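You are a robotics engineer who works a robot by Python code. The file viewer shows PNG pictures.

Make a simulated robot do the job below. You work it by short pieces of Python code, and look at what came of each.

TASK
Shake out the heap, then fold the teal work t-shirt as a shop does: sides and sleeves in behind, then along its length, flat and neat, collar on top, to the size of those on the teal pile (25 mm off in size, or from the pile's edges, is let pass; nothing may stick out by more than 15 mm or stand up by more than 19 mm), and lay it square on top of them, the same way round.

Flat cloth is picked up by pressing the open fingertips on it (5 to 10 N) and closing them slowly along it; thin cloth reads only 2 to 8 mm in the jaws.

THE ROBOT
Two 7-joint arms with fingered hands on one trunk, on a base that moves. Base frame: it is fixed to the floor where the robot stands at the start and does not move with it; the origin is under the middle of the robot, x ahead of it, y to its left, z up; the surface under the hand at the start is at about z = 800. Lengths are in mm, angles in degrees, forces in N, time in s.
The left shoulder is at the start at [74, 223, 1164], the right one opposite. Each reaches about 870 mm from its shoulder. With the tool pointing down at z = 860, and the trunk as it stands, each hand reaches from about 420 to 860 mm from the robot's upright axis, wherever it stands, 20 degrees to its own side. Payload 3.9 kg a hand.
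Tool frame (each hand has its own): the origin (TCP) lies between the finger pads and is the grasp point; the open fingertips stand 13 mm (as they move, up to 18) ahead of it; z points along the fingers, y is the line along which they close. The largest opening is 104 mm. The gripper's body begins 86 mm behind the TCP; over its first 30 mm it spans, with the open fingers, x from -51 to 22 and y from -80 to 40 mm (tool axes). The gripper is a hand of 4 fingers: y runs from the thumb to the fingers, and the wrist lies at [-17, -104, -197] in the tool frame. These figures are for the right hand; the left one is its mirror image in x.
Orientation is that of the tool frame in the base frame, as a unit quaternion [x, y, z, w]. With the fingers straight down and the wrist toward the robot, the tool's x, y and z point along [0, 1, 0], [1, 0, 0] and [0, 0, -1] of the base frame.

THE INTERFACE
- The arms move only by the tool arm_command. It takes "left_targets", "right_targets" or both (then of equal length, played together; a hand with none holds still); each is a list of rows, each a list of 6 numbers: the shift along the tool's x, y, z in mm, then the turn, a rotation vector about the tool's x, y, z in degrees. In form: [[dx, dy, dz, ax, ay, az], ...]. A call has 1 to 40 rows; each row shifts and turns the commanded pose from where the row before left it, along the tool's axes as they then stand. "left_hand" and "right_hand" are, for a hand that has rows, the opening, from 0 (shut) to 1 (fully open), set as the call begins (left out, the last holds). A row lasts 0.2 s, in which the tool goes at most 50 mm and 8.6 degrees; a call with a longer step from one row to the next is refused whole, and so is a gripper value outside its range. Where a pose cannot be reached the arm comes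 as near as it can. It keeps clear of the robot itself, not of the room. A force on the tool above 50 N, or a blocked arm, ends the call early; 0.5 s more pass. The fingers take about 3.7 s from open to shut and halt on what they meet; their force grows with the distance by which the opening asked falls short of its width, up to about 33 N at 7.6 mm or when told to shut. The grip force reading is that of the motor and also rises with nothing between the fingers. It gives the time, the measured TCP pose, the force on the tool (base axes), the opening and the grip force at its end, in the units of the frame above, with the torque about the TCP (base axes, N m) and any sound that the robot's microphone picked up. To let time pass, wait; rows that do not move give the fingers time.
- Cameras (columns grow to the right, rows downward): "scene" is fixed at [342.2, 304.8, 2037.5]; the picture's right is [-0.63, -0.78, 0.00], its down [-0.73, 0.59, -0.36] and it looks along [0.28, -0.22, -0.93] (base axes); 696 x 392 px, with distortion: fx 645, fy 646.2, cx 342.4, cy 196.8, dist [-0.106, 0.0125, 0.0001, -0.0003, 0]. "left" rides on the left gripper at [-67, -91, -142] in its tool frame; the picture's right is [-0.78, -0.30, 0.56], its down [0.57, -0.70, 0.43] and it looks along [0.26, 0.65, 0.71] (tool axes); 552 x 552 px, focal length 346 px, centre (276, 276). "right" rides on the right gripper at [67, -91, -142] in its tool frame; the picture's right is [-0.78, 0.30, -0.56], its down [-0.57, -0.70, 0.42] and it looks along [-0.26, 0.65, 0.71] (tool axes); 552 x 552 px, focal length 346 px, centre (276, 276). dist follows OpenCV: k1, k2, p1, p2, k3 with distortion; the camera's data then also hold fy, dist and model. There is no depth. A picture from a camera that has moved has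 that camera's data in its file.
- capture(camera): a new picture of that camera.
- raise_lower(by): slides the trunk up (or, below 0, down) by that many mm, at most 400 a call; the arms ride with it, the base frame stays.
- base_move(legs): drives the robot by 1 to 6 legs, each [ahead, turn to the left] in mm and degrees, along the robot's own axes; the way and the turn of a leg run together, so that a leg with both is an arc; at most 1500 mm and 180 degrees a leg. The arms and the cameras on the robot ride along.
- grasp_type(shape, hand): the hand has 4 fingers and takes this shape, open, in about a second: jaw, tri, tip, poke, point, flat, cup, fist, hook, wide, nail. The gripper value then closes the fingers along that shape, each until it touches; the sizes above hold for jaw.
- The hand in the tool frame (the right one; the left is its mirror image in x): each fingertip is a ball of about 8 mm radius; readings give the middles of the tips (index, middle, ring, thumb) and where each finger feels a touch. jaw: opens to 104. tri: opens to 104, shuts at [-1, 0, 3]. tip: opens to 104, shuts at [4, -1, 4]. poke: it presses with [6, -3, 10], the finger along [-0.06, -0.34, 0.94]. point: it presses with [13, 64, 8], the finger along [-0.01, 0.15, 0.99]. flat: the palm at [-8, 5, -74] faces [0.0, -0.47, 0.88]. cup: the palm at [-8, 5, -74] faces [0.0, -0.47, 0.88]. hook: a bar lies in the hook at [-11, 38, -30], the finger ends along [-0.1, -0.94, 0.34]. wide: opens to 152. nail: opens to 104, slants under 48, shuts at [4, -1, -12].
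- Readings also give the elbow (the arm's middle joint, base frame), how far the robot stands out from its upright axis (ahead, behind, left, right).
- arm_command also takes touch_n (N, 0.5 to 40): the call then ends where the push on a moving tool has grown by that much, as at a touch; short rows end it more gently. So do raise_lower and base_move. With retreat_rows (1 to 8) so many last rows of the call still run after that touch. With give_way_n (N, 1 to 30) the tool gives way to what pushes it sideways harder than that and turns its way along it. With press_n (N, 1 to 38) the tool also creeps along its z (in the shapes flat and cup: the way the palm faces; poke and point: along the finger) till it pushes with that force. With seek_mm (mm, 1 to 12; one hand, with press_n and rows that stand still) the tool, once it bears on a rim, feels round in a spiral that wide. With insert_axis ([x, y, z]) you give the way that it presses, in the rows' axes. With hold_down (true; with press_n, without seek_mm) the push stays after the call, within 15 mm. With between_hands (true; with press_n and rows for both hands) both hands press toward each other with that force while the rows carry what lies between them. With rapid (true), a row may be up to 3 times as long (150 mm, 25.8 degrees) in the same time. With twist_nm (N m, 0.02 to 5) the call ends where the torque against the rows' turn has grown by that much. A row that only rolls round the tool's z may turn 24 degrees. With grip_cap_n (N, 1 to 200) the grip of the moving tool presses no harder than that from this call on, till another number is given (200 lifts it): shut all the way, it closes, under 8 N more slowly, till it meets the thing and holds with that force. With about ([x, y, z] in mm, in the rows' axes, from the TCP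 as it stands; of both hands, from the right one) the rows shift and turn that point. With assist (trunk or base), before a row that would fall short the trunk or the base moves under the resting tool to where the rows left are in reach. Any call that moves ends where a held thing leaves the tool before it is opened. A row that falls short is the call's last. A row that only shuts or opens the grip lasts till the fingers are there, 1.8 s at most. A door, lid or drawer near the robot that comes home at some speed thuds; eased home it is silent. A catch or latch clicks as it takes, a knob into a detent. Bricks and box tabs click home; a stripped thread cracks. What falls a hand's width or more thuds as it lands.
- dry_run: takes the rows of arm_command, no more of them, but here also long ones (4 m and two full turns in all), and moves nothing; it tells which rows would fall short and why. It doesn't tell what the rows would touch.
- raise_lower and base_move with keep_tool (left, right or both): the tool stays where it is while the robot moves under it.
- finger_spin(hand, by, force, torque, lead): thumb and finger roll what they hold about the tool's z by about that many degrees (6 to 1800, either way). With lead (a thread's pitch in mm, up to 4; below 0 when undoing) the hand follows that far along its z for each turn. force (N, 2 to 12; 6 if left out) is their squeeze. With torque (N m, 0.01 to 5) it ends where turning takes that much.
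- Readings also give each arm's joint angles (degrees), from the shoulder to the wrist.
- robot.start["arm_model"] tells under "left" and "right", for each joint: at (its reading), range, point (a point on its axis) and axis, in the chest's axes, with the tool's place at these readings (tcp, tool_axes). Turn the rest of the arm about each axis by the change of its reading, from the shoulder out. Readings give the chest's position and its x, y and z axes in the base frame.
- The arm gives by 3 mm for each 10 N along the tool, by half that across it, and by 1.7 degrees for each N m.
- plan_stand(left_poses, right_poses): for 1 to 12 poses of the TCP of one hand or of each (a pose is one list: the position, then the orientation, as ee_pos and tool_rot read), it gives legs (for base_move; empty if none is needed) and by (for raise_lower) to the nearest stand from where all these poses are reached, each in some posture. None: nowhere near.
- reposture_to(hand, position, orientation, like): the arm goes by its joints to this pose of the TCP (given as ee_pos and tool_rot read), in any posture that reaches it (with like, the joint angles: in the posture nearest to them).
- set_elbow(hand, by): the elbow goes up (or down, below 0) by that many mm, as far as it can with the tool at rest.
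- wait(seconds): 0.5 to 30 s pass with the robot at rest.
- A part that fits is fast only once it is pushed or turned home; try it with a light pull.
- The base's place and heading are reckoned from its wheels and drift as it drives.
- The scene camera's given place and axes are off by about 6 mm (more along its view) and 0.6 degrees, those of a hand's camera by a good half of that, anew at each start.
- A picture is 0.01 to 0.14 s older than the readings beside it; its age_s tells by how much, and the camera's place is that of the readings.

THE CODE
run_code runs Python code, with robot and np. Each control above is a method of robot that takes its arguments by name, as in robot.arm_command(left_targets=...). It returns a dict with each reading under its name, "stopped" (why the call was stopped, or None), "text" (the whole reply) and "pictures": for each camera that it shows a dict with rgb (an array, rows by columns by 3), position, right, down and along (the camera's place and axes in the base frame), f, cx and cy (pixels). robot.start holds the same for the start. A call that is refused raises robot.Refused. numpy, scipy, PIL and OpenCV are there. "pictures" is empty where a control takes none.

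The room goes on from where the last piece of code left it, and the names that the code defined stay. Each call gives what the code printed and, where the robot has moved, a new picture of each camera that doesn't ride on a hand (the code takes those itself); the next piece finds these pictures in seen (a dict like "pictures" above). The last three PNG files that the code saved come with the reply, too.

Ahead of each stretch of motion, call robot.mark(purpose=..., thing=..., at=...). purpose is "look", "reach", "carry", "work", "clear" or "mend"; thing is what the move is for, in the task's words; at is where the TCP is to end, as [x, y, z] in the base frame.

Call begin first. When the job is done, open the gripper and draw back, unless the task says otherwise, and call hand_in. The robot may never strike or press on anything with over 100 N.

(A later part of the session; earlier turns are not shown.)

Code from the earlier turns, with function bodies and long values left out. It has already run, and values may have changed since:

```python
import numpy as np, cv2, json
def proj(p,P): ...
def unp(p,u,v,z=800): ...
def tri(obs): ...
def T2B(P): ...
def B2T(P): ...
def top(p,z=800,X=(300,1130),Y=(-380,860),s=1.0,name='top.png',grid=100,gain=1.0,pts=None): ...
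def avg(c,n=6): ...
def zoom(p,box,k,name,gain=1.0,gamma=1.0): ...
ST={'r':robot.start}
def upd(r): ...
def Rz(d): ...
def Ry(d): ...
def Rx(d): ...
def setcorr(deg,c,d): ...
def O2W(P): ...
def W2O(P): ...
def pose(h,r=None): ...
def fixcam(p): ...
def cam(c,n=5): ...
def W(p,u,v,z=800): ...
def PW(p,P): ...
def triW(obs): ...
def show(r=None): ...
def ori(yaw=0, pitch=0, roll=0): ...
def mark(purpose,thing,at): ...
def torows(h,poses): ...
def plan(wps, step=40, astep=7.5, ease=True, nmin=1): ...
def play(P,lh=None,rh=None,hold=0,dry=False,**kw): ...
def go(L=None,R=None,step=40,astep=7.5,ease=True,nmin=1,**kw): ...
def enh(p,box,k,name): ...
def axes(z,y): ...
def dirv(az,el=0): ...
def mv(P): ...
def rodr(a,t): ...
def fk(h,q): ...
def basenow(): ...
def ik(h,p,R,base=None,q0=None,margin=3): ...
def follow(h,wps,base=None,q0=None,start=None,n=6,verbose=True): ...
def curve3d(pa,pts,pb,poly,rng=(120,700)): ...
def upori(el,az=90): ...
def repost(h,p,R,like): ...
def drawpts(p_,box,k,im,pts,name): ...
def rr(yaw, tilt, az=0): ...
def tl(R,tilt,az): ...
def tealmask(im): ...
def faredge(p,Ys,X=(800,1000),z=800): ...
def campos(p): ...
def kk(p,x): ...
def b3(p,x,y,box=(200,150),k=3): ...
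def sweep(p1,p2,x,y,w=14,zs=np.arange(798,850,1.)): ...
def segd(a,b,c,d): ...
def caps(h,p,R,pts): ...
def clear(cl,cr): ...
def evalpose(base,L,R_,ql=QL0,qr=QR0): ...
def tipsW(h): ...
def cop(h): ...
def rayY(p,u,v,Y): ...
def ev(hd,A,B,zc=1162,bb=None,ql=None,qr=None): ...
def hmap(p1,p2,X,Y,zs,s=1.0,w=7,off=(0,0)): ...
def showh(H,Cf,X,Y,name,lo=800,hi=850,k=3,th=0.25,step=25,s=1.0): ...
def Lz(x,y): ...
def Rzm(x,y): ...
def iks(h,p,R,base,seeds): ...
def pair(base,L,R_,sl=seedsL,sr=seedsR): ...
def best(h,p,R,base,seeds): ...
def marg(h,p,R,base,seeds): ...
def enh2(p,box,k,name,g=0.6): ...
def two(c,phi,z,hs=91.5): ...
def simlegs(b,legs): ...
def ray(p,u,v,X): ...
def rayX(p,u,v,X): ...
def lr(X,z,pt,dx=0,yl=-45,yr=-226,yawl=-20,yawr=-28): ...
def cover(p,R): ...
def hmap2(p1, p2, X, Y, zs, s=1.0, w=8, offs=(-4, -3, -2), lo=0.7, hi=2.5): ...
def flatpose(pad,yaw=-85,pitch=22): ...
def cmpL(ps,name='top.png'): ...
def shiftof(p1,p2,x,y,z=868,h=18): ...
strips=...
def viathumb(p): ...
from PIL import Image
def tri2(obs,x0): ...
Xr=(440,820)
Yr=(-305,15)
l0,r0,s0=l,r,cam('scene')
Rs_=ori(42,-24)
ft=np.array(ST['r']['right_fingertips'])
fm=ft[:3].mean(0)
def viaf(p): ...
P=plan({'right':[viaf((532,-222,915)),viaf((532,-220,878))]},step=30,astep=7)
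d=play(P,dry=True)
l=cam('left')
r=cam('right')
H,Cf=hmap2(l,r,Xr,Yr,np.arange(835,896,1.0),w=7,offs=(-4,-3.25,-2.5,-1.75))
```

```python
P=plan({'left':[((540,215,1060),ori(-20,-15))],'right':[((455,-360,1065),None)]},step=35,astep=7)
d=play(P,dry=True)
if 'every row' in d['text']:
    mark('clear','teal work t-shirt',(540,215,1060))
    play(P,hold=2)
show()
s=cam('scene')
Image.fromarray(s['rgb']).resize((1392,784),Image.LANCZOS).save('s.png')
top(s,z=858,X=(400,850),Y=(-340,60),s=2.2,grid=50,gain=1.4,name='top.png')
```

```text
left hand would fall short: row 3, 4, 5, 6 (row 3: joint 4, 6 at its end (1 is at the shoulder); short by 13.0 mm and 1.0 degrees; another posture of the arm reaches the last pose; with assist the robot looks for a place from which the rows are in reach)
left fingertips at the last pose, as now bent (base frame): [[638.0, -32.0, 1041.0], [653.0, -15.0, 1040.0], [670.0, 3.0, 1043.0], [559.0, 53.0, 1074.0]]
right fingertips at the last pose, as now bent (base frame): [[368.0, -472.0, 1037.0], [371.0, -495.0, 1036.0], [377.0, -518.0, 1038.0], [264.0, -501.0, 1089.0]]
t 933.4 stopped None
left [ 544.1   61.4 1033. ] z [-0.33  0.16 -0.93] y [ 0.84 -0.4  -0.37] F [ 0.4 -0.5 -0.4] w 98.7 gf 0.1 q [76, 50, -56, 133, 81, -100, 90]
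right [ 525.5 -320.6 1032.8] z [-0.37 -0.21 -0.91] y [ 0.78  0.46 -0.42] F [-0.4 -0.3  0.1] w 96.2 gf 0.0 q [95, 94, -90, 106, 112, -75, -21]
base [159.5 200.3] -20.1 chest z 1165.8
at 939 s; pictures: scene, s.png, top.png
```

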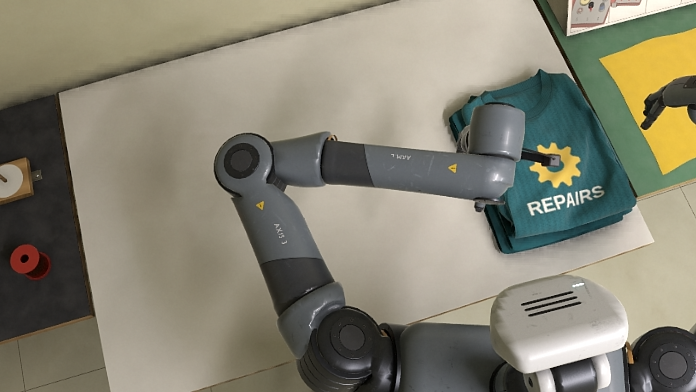

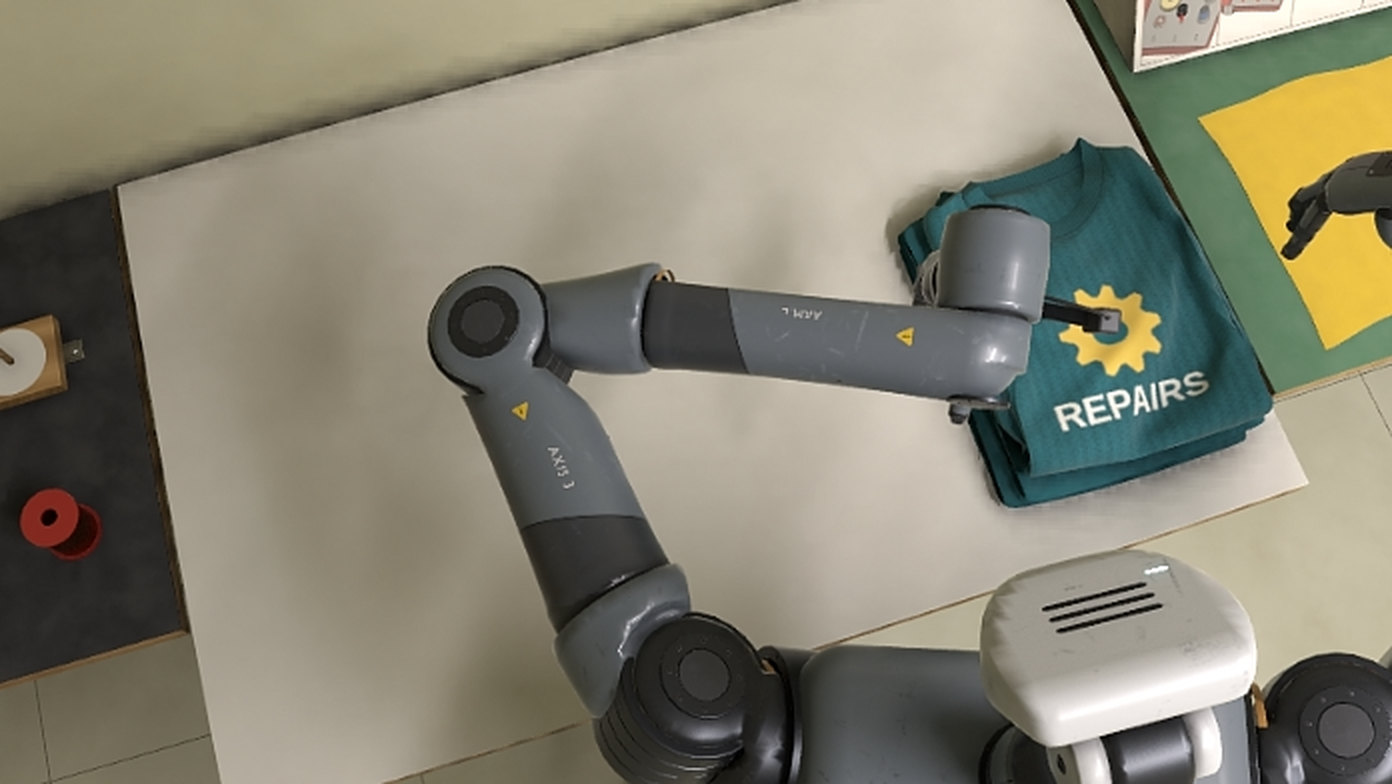

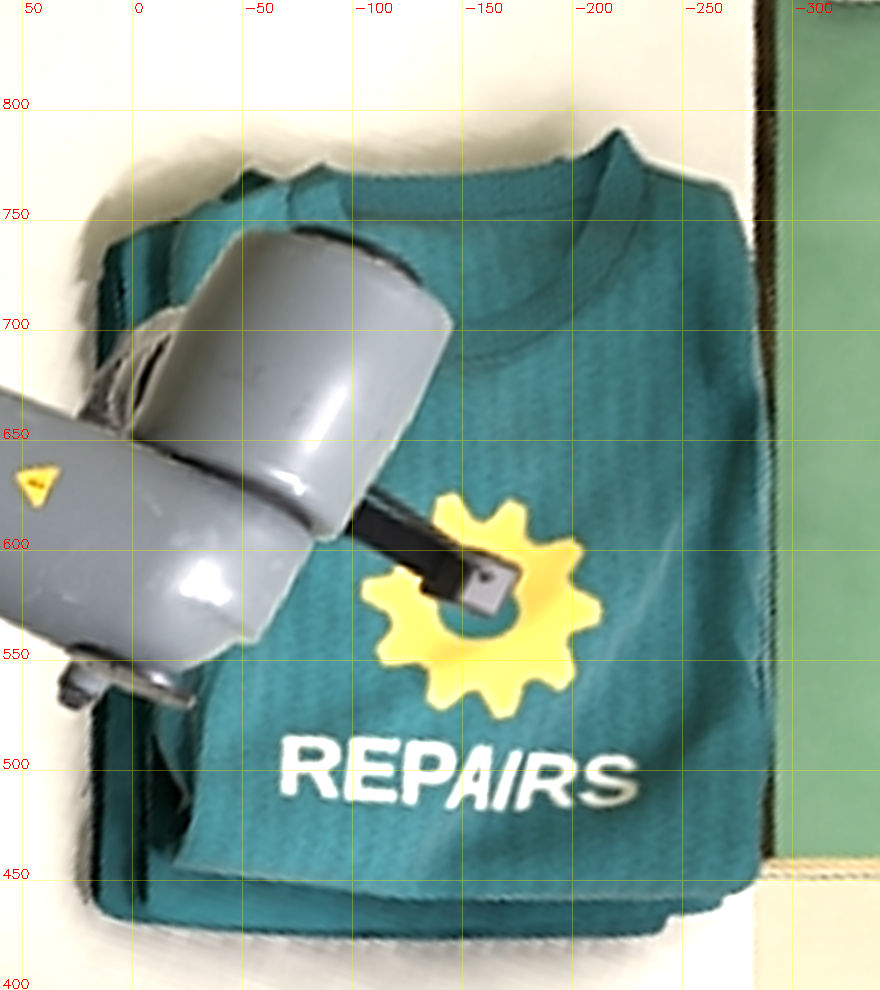

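```python
for tgt in [((590,240,1040),ori(-15,0)),((620,250,1030),ori(-10,5)),((640,250,1030),ori(0,10))]:
    P=plan({'left':[tgt],'right':[((455,-360,1065),None)]},step=35,astep=7)
    d=play(P,dry=True)
    if 'every row' in d['text']:
        mark('clear','teal work t-shirt',tgt[0])
        play(P,hold=2); break
show()
s=cam('scene')
Image.fromarray(s['rgb']).resize((1392,784),Image.LANCZOS).save('s.png')
top(s,z=858,X=(400,850),Y=(-340,60),s=2.2,grid=50,gain=1.4,name='top.png')
r=cam('right'); Image.fromarray(r['rgb']).resize((828,828),Image.LANCZOS).save('r.png')
```

```text
left hand would fall short: row 3, 4, 5, 6, 7 (row 3: joint 4, 6 at its end (1 is at the shoulder); short by 16.0 mm and 2.0 degrees; another posture of the arm reaches the last pose; with assist the robot looks for a place from which the rows are in reach)
left fingertips at the last pose, as now bent (base frame): [[699.0, -25.0, 1036.0], [714.0, -7.0, 1035.0], [728.0, 13.0, 1038.0], [610.0, 55.0, 1038.0]]
right fingertips at the last pose, as now bent (base frame): [[367.0, -472.0, 1036.0], [371.0, -495.0, 1036.0], [377.0, -518.0, 1038.0], [264.0, -501.0, 1088.0]]
left hand would fall short: row 3, 4, 5, 6, 7 (row 3: joint 4, 6 at its end (1 is at the shoulder); short by 17.0 mm and 3.0 degrees; another posture of the arm reaches the last pose; with assist the robot looks for a place from which the rows are in reach)
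left fingertips at the last pose, as now bent (base frame): [[735.0, -22.0, 1031.0], [747.0, -3.0, 1030.0], [760.0, 17.0, 1033.0], [639.0, 49.0, 1023.0]]
right fingertips at the last pose, as now bent (base frame): [[367.0, -472.0, 1036.0], [371.0, -495.0, 1036.0], [377.0, -518.0, 1038.0], [264.0, -501.0, 1088.0]]
left hand would fall short: row 4, 5, 6, 7, 8 (row 4: joint 4, 6 at its end (1 is at the shoulder); short by 28.0 mm and 5.0 degrees; another posture of the arm reaches the last pose; with assist the robot looks for a place from which the rows are in reach)
left fingertips at the last pose, as now bent (base frame): [[760.0, -21.0, 1036.0], [769.0, 0.0, 1035.0], [777.0, 23.0, 1038.0], [654.0, 32.0, 1018.0]]
right fingertips at the last pose, as now bent (base frame): [[368.0, -472.0, 1037.0], [371.0, -495.0, 1036.0], [377.0, -518.0, 1038.0], [264.0, -501.0, 1089.0]]
t 933.4 stopped None
left [ 544.1   61.4 1033. ] z [-0.33  0.16 -0.93] y [ 0.84 -0.4  -0.37] F [ 0.4 -0.5 -0.4] w 98.7 gf 0.1 q [76, 50, -56, 133, 81, -100, 90]
right [ 525.5 -320.6 1032.8] z [-0.37 -0.21 -0.91] y [ 0.78  0.46 -0.42] F [-0.4 -0.3  0.1] w 96.2 gf 0.0 q [95, 94, -90, 106, 112, -75, -21]
base [159.5 200.3] -20.1 chest z 1165.8
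at 945 s; pictures: scene, s.png, top.png, r.png
```

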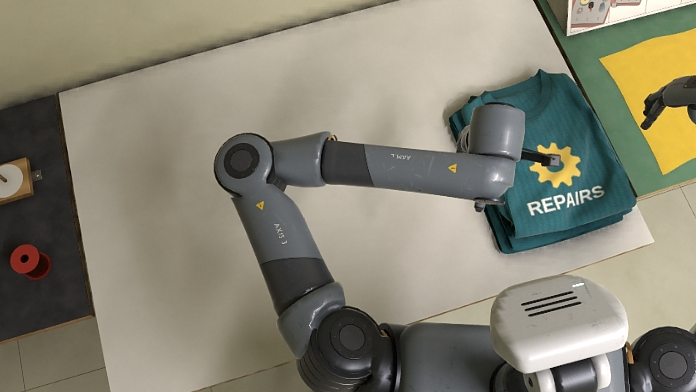

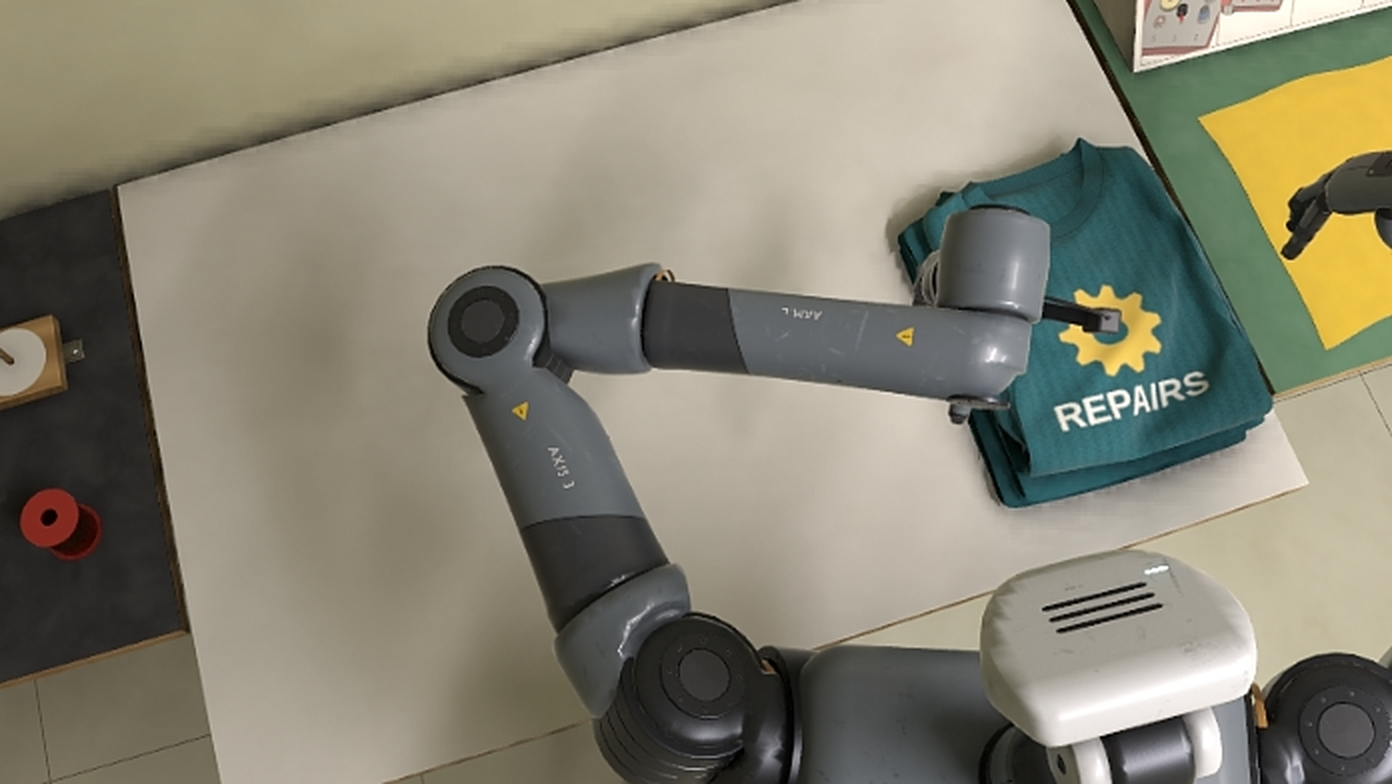

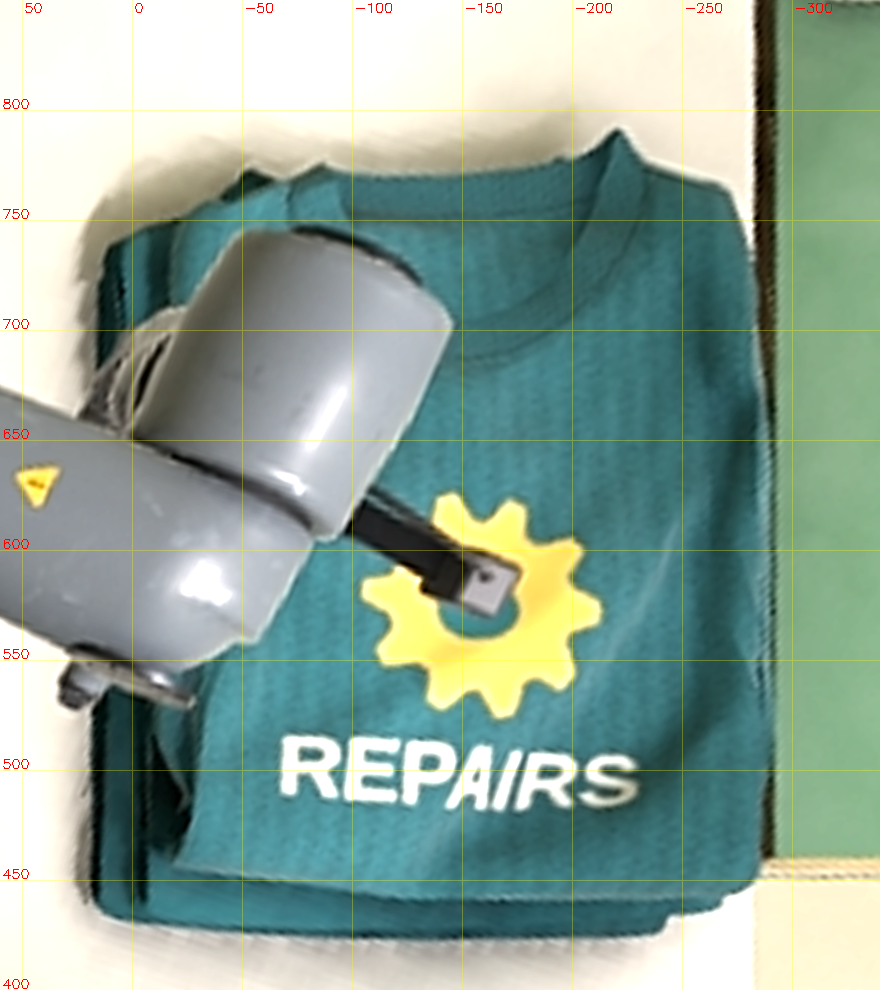

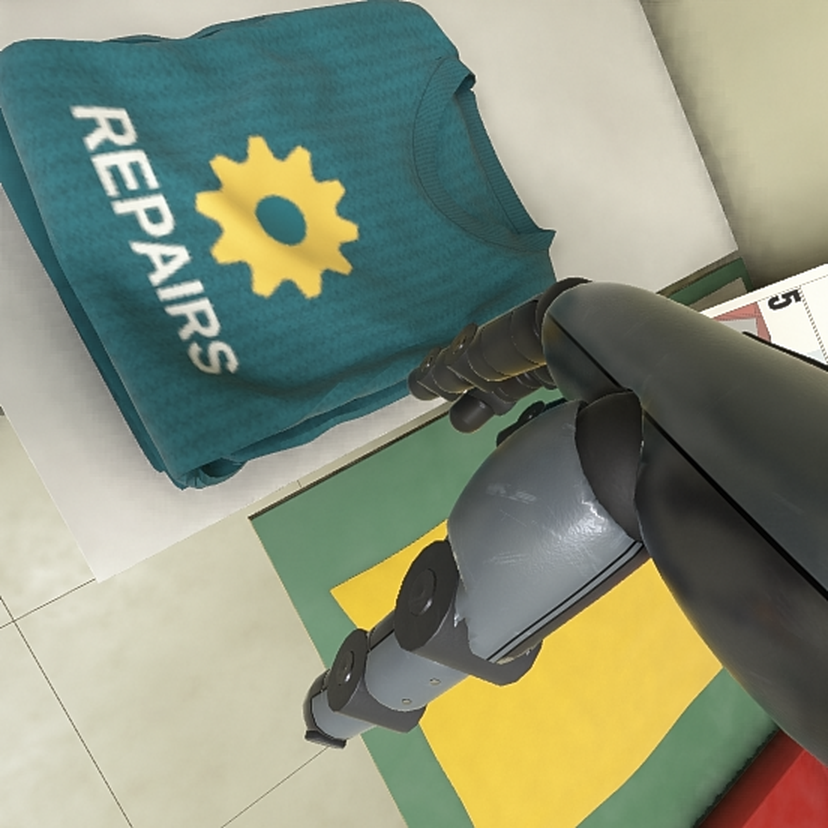

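```python
for tgt in [((600,220,1040),None),((640,220,1040),None),((680,220,1040),None),((700,220,1040),ori(-15,-15))]:
    P=plan({'left':[tgt],'right':[((455,-360,1065),None)]},step=35,astep=7)
    d=play(P,dry=True)
    if 'every row' in d['text']:
        mark('clear','teal work t-shirt',tgt[0])
        play(P,hold=2); break
show()
s=cam('scene')
Image.fromarray(s['rgb']).resize((1392,784),Image.LANCZOS).save('s.png')
top(s,z=858,X=(400,850),Y=(-340,60),s=2.2,grid=50,gain=1.4,name='top.png')
r=cam('right'); Image.fromarray(r['rgb']).resize((828,828),Image.LANCZOS).save('r.png')
```

```text
every row is in reach
left fingertips at the last pose, as now bent (base frame): [[689.0, -50.0, 1014.0], [706.0, -35.0, 1013.0], [724.0, -19.0, 1016.0], [622.0, 38.0, 1060.0]]
right fingertips at the last pose, as now bent (base frame): [[368.0, -472.0, 1037.0], [371.0, -495.0, 1036.0], [377.0, -518.0, 1038.0], [264.0, -501.0, 1089.0]]
t 949.2 stopped None
left [ 600.4  220.  1038.6] z [-0.34  0.16 -0.93] y [ 0.83 -0.4  -0.38] F [ 0.4 -0.3 -0.6] w 98.7 gf 0.0 q [50, 82, -31, 144, 90, -93, 67]
right [ 454.9 -359.4 1064.6] z [-0.37 -0.21 -0.91] y [ 0.78  0.46 -0.42] F [0.1 0.1 0.1] w 96.2 gf 0.0 q [96, 106, -88, 110, 115, -80, -29]
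base [159.6 200.3] -20.1 chest z 1166.9
at 953 s; pictures: scene, s.png, top.png, r.png
```

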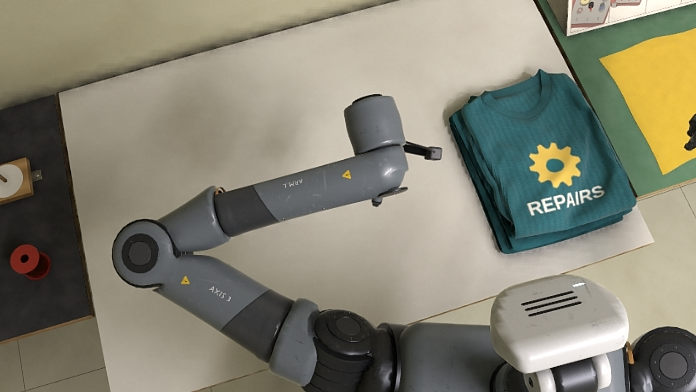

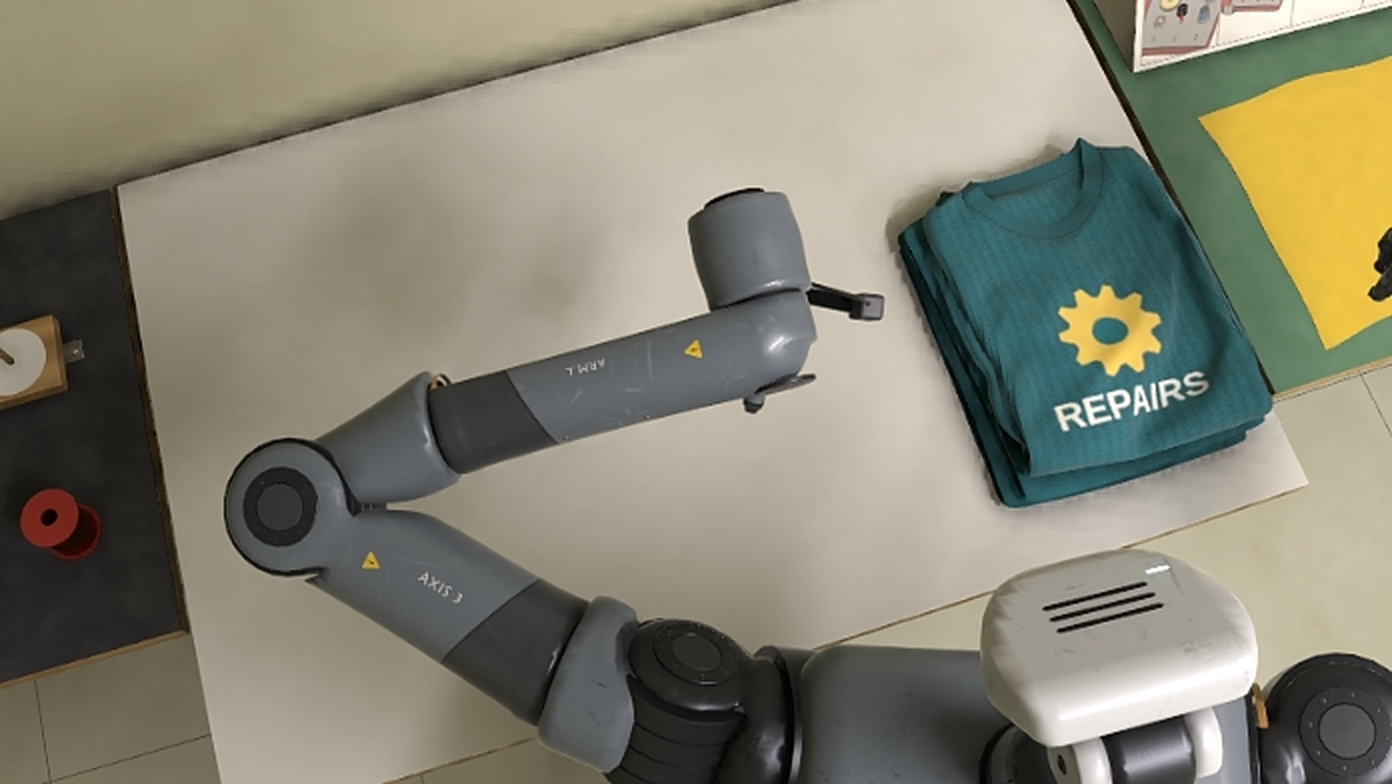

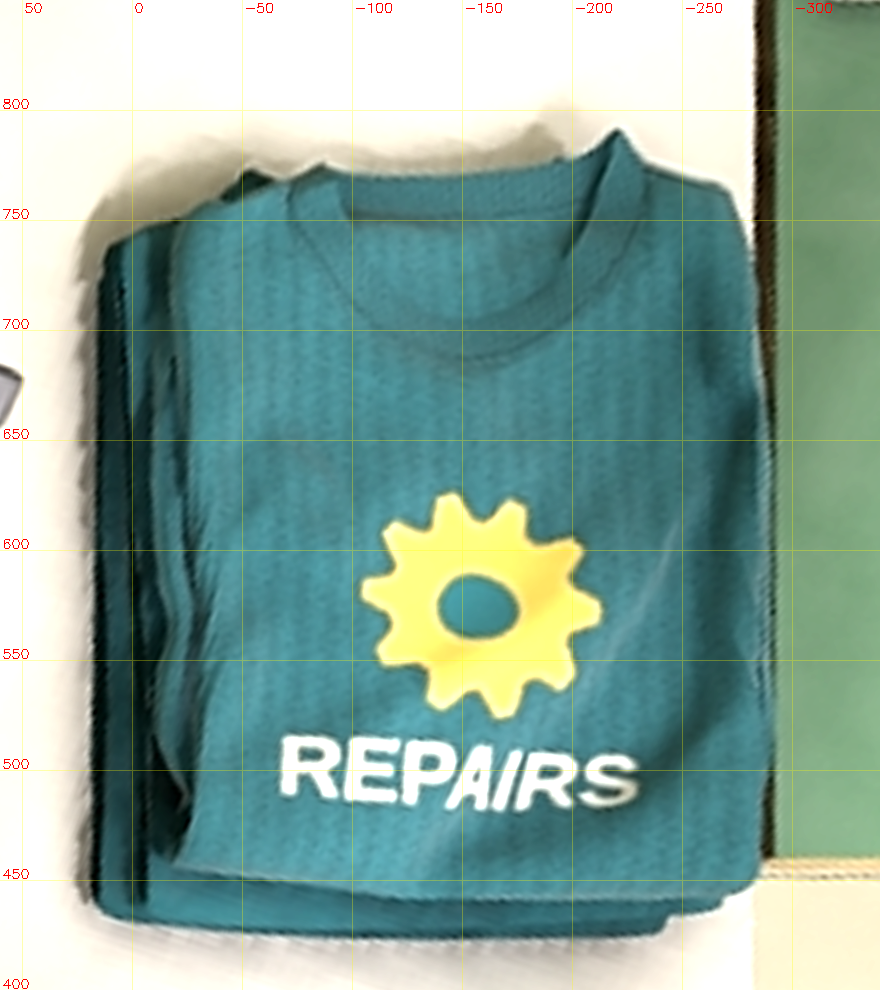

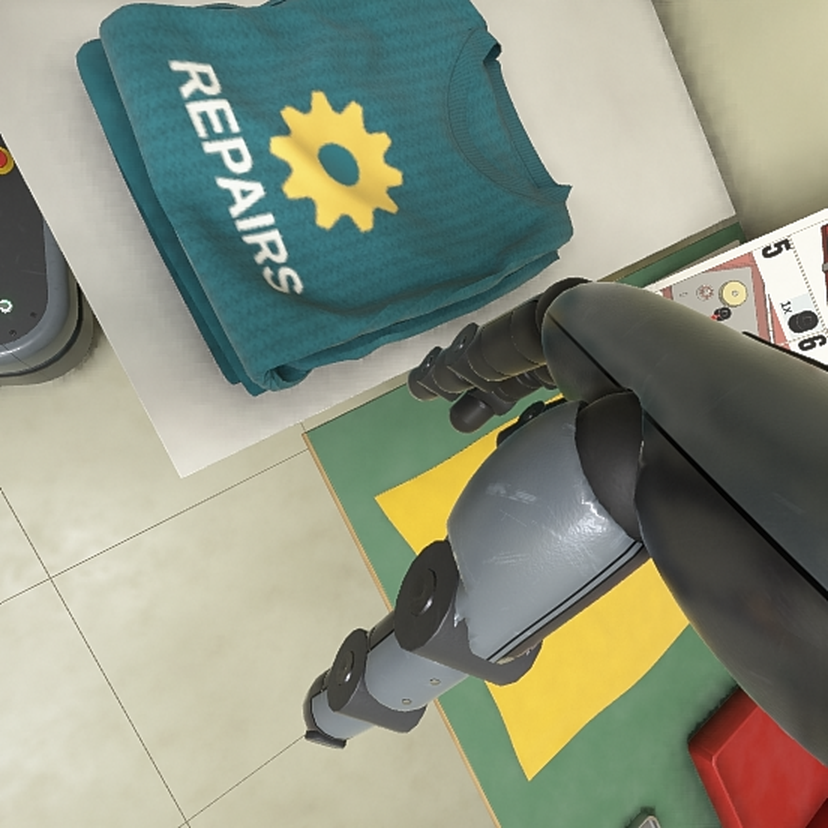

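Request:
hand_in()

```text
Handed in.
```

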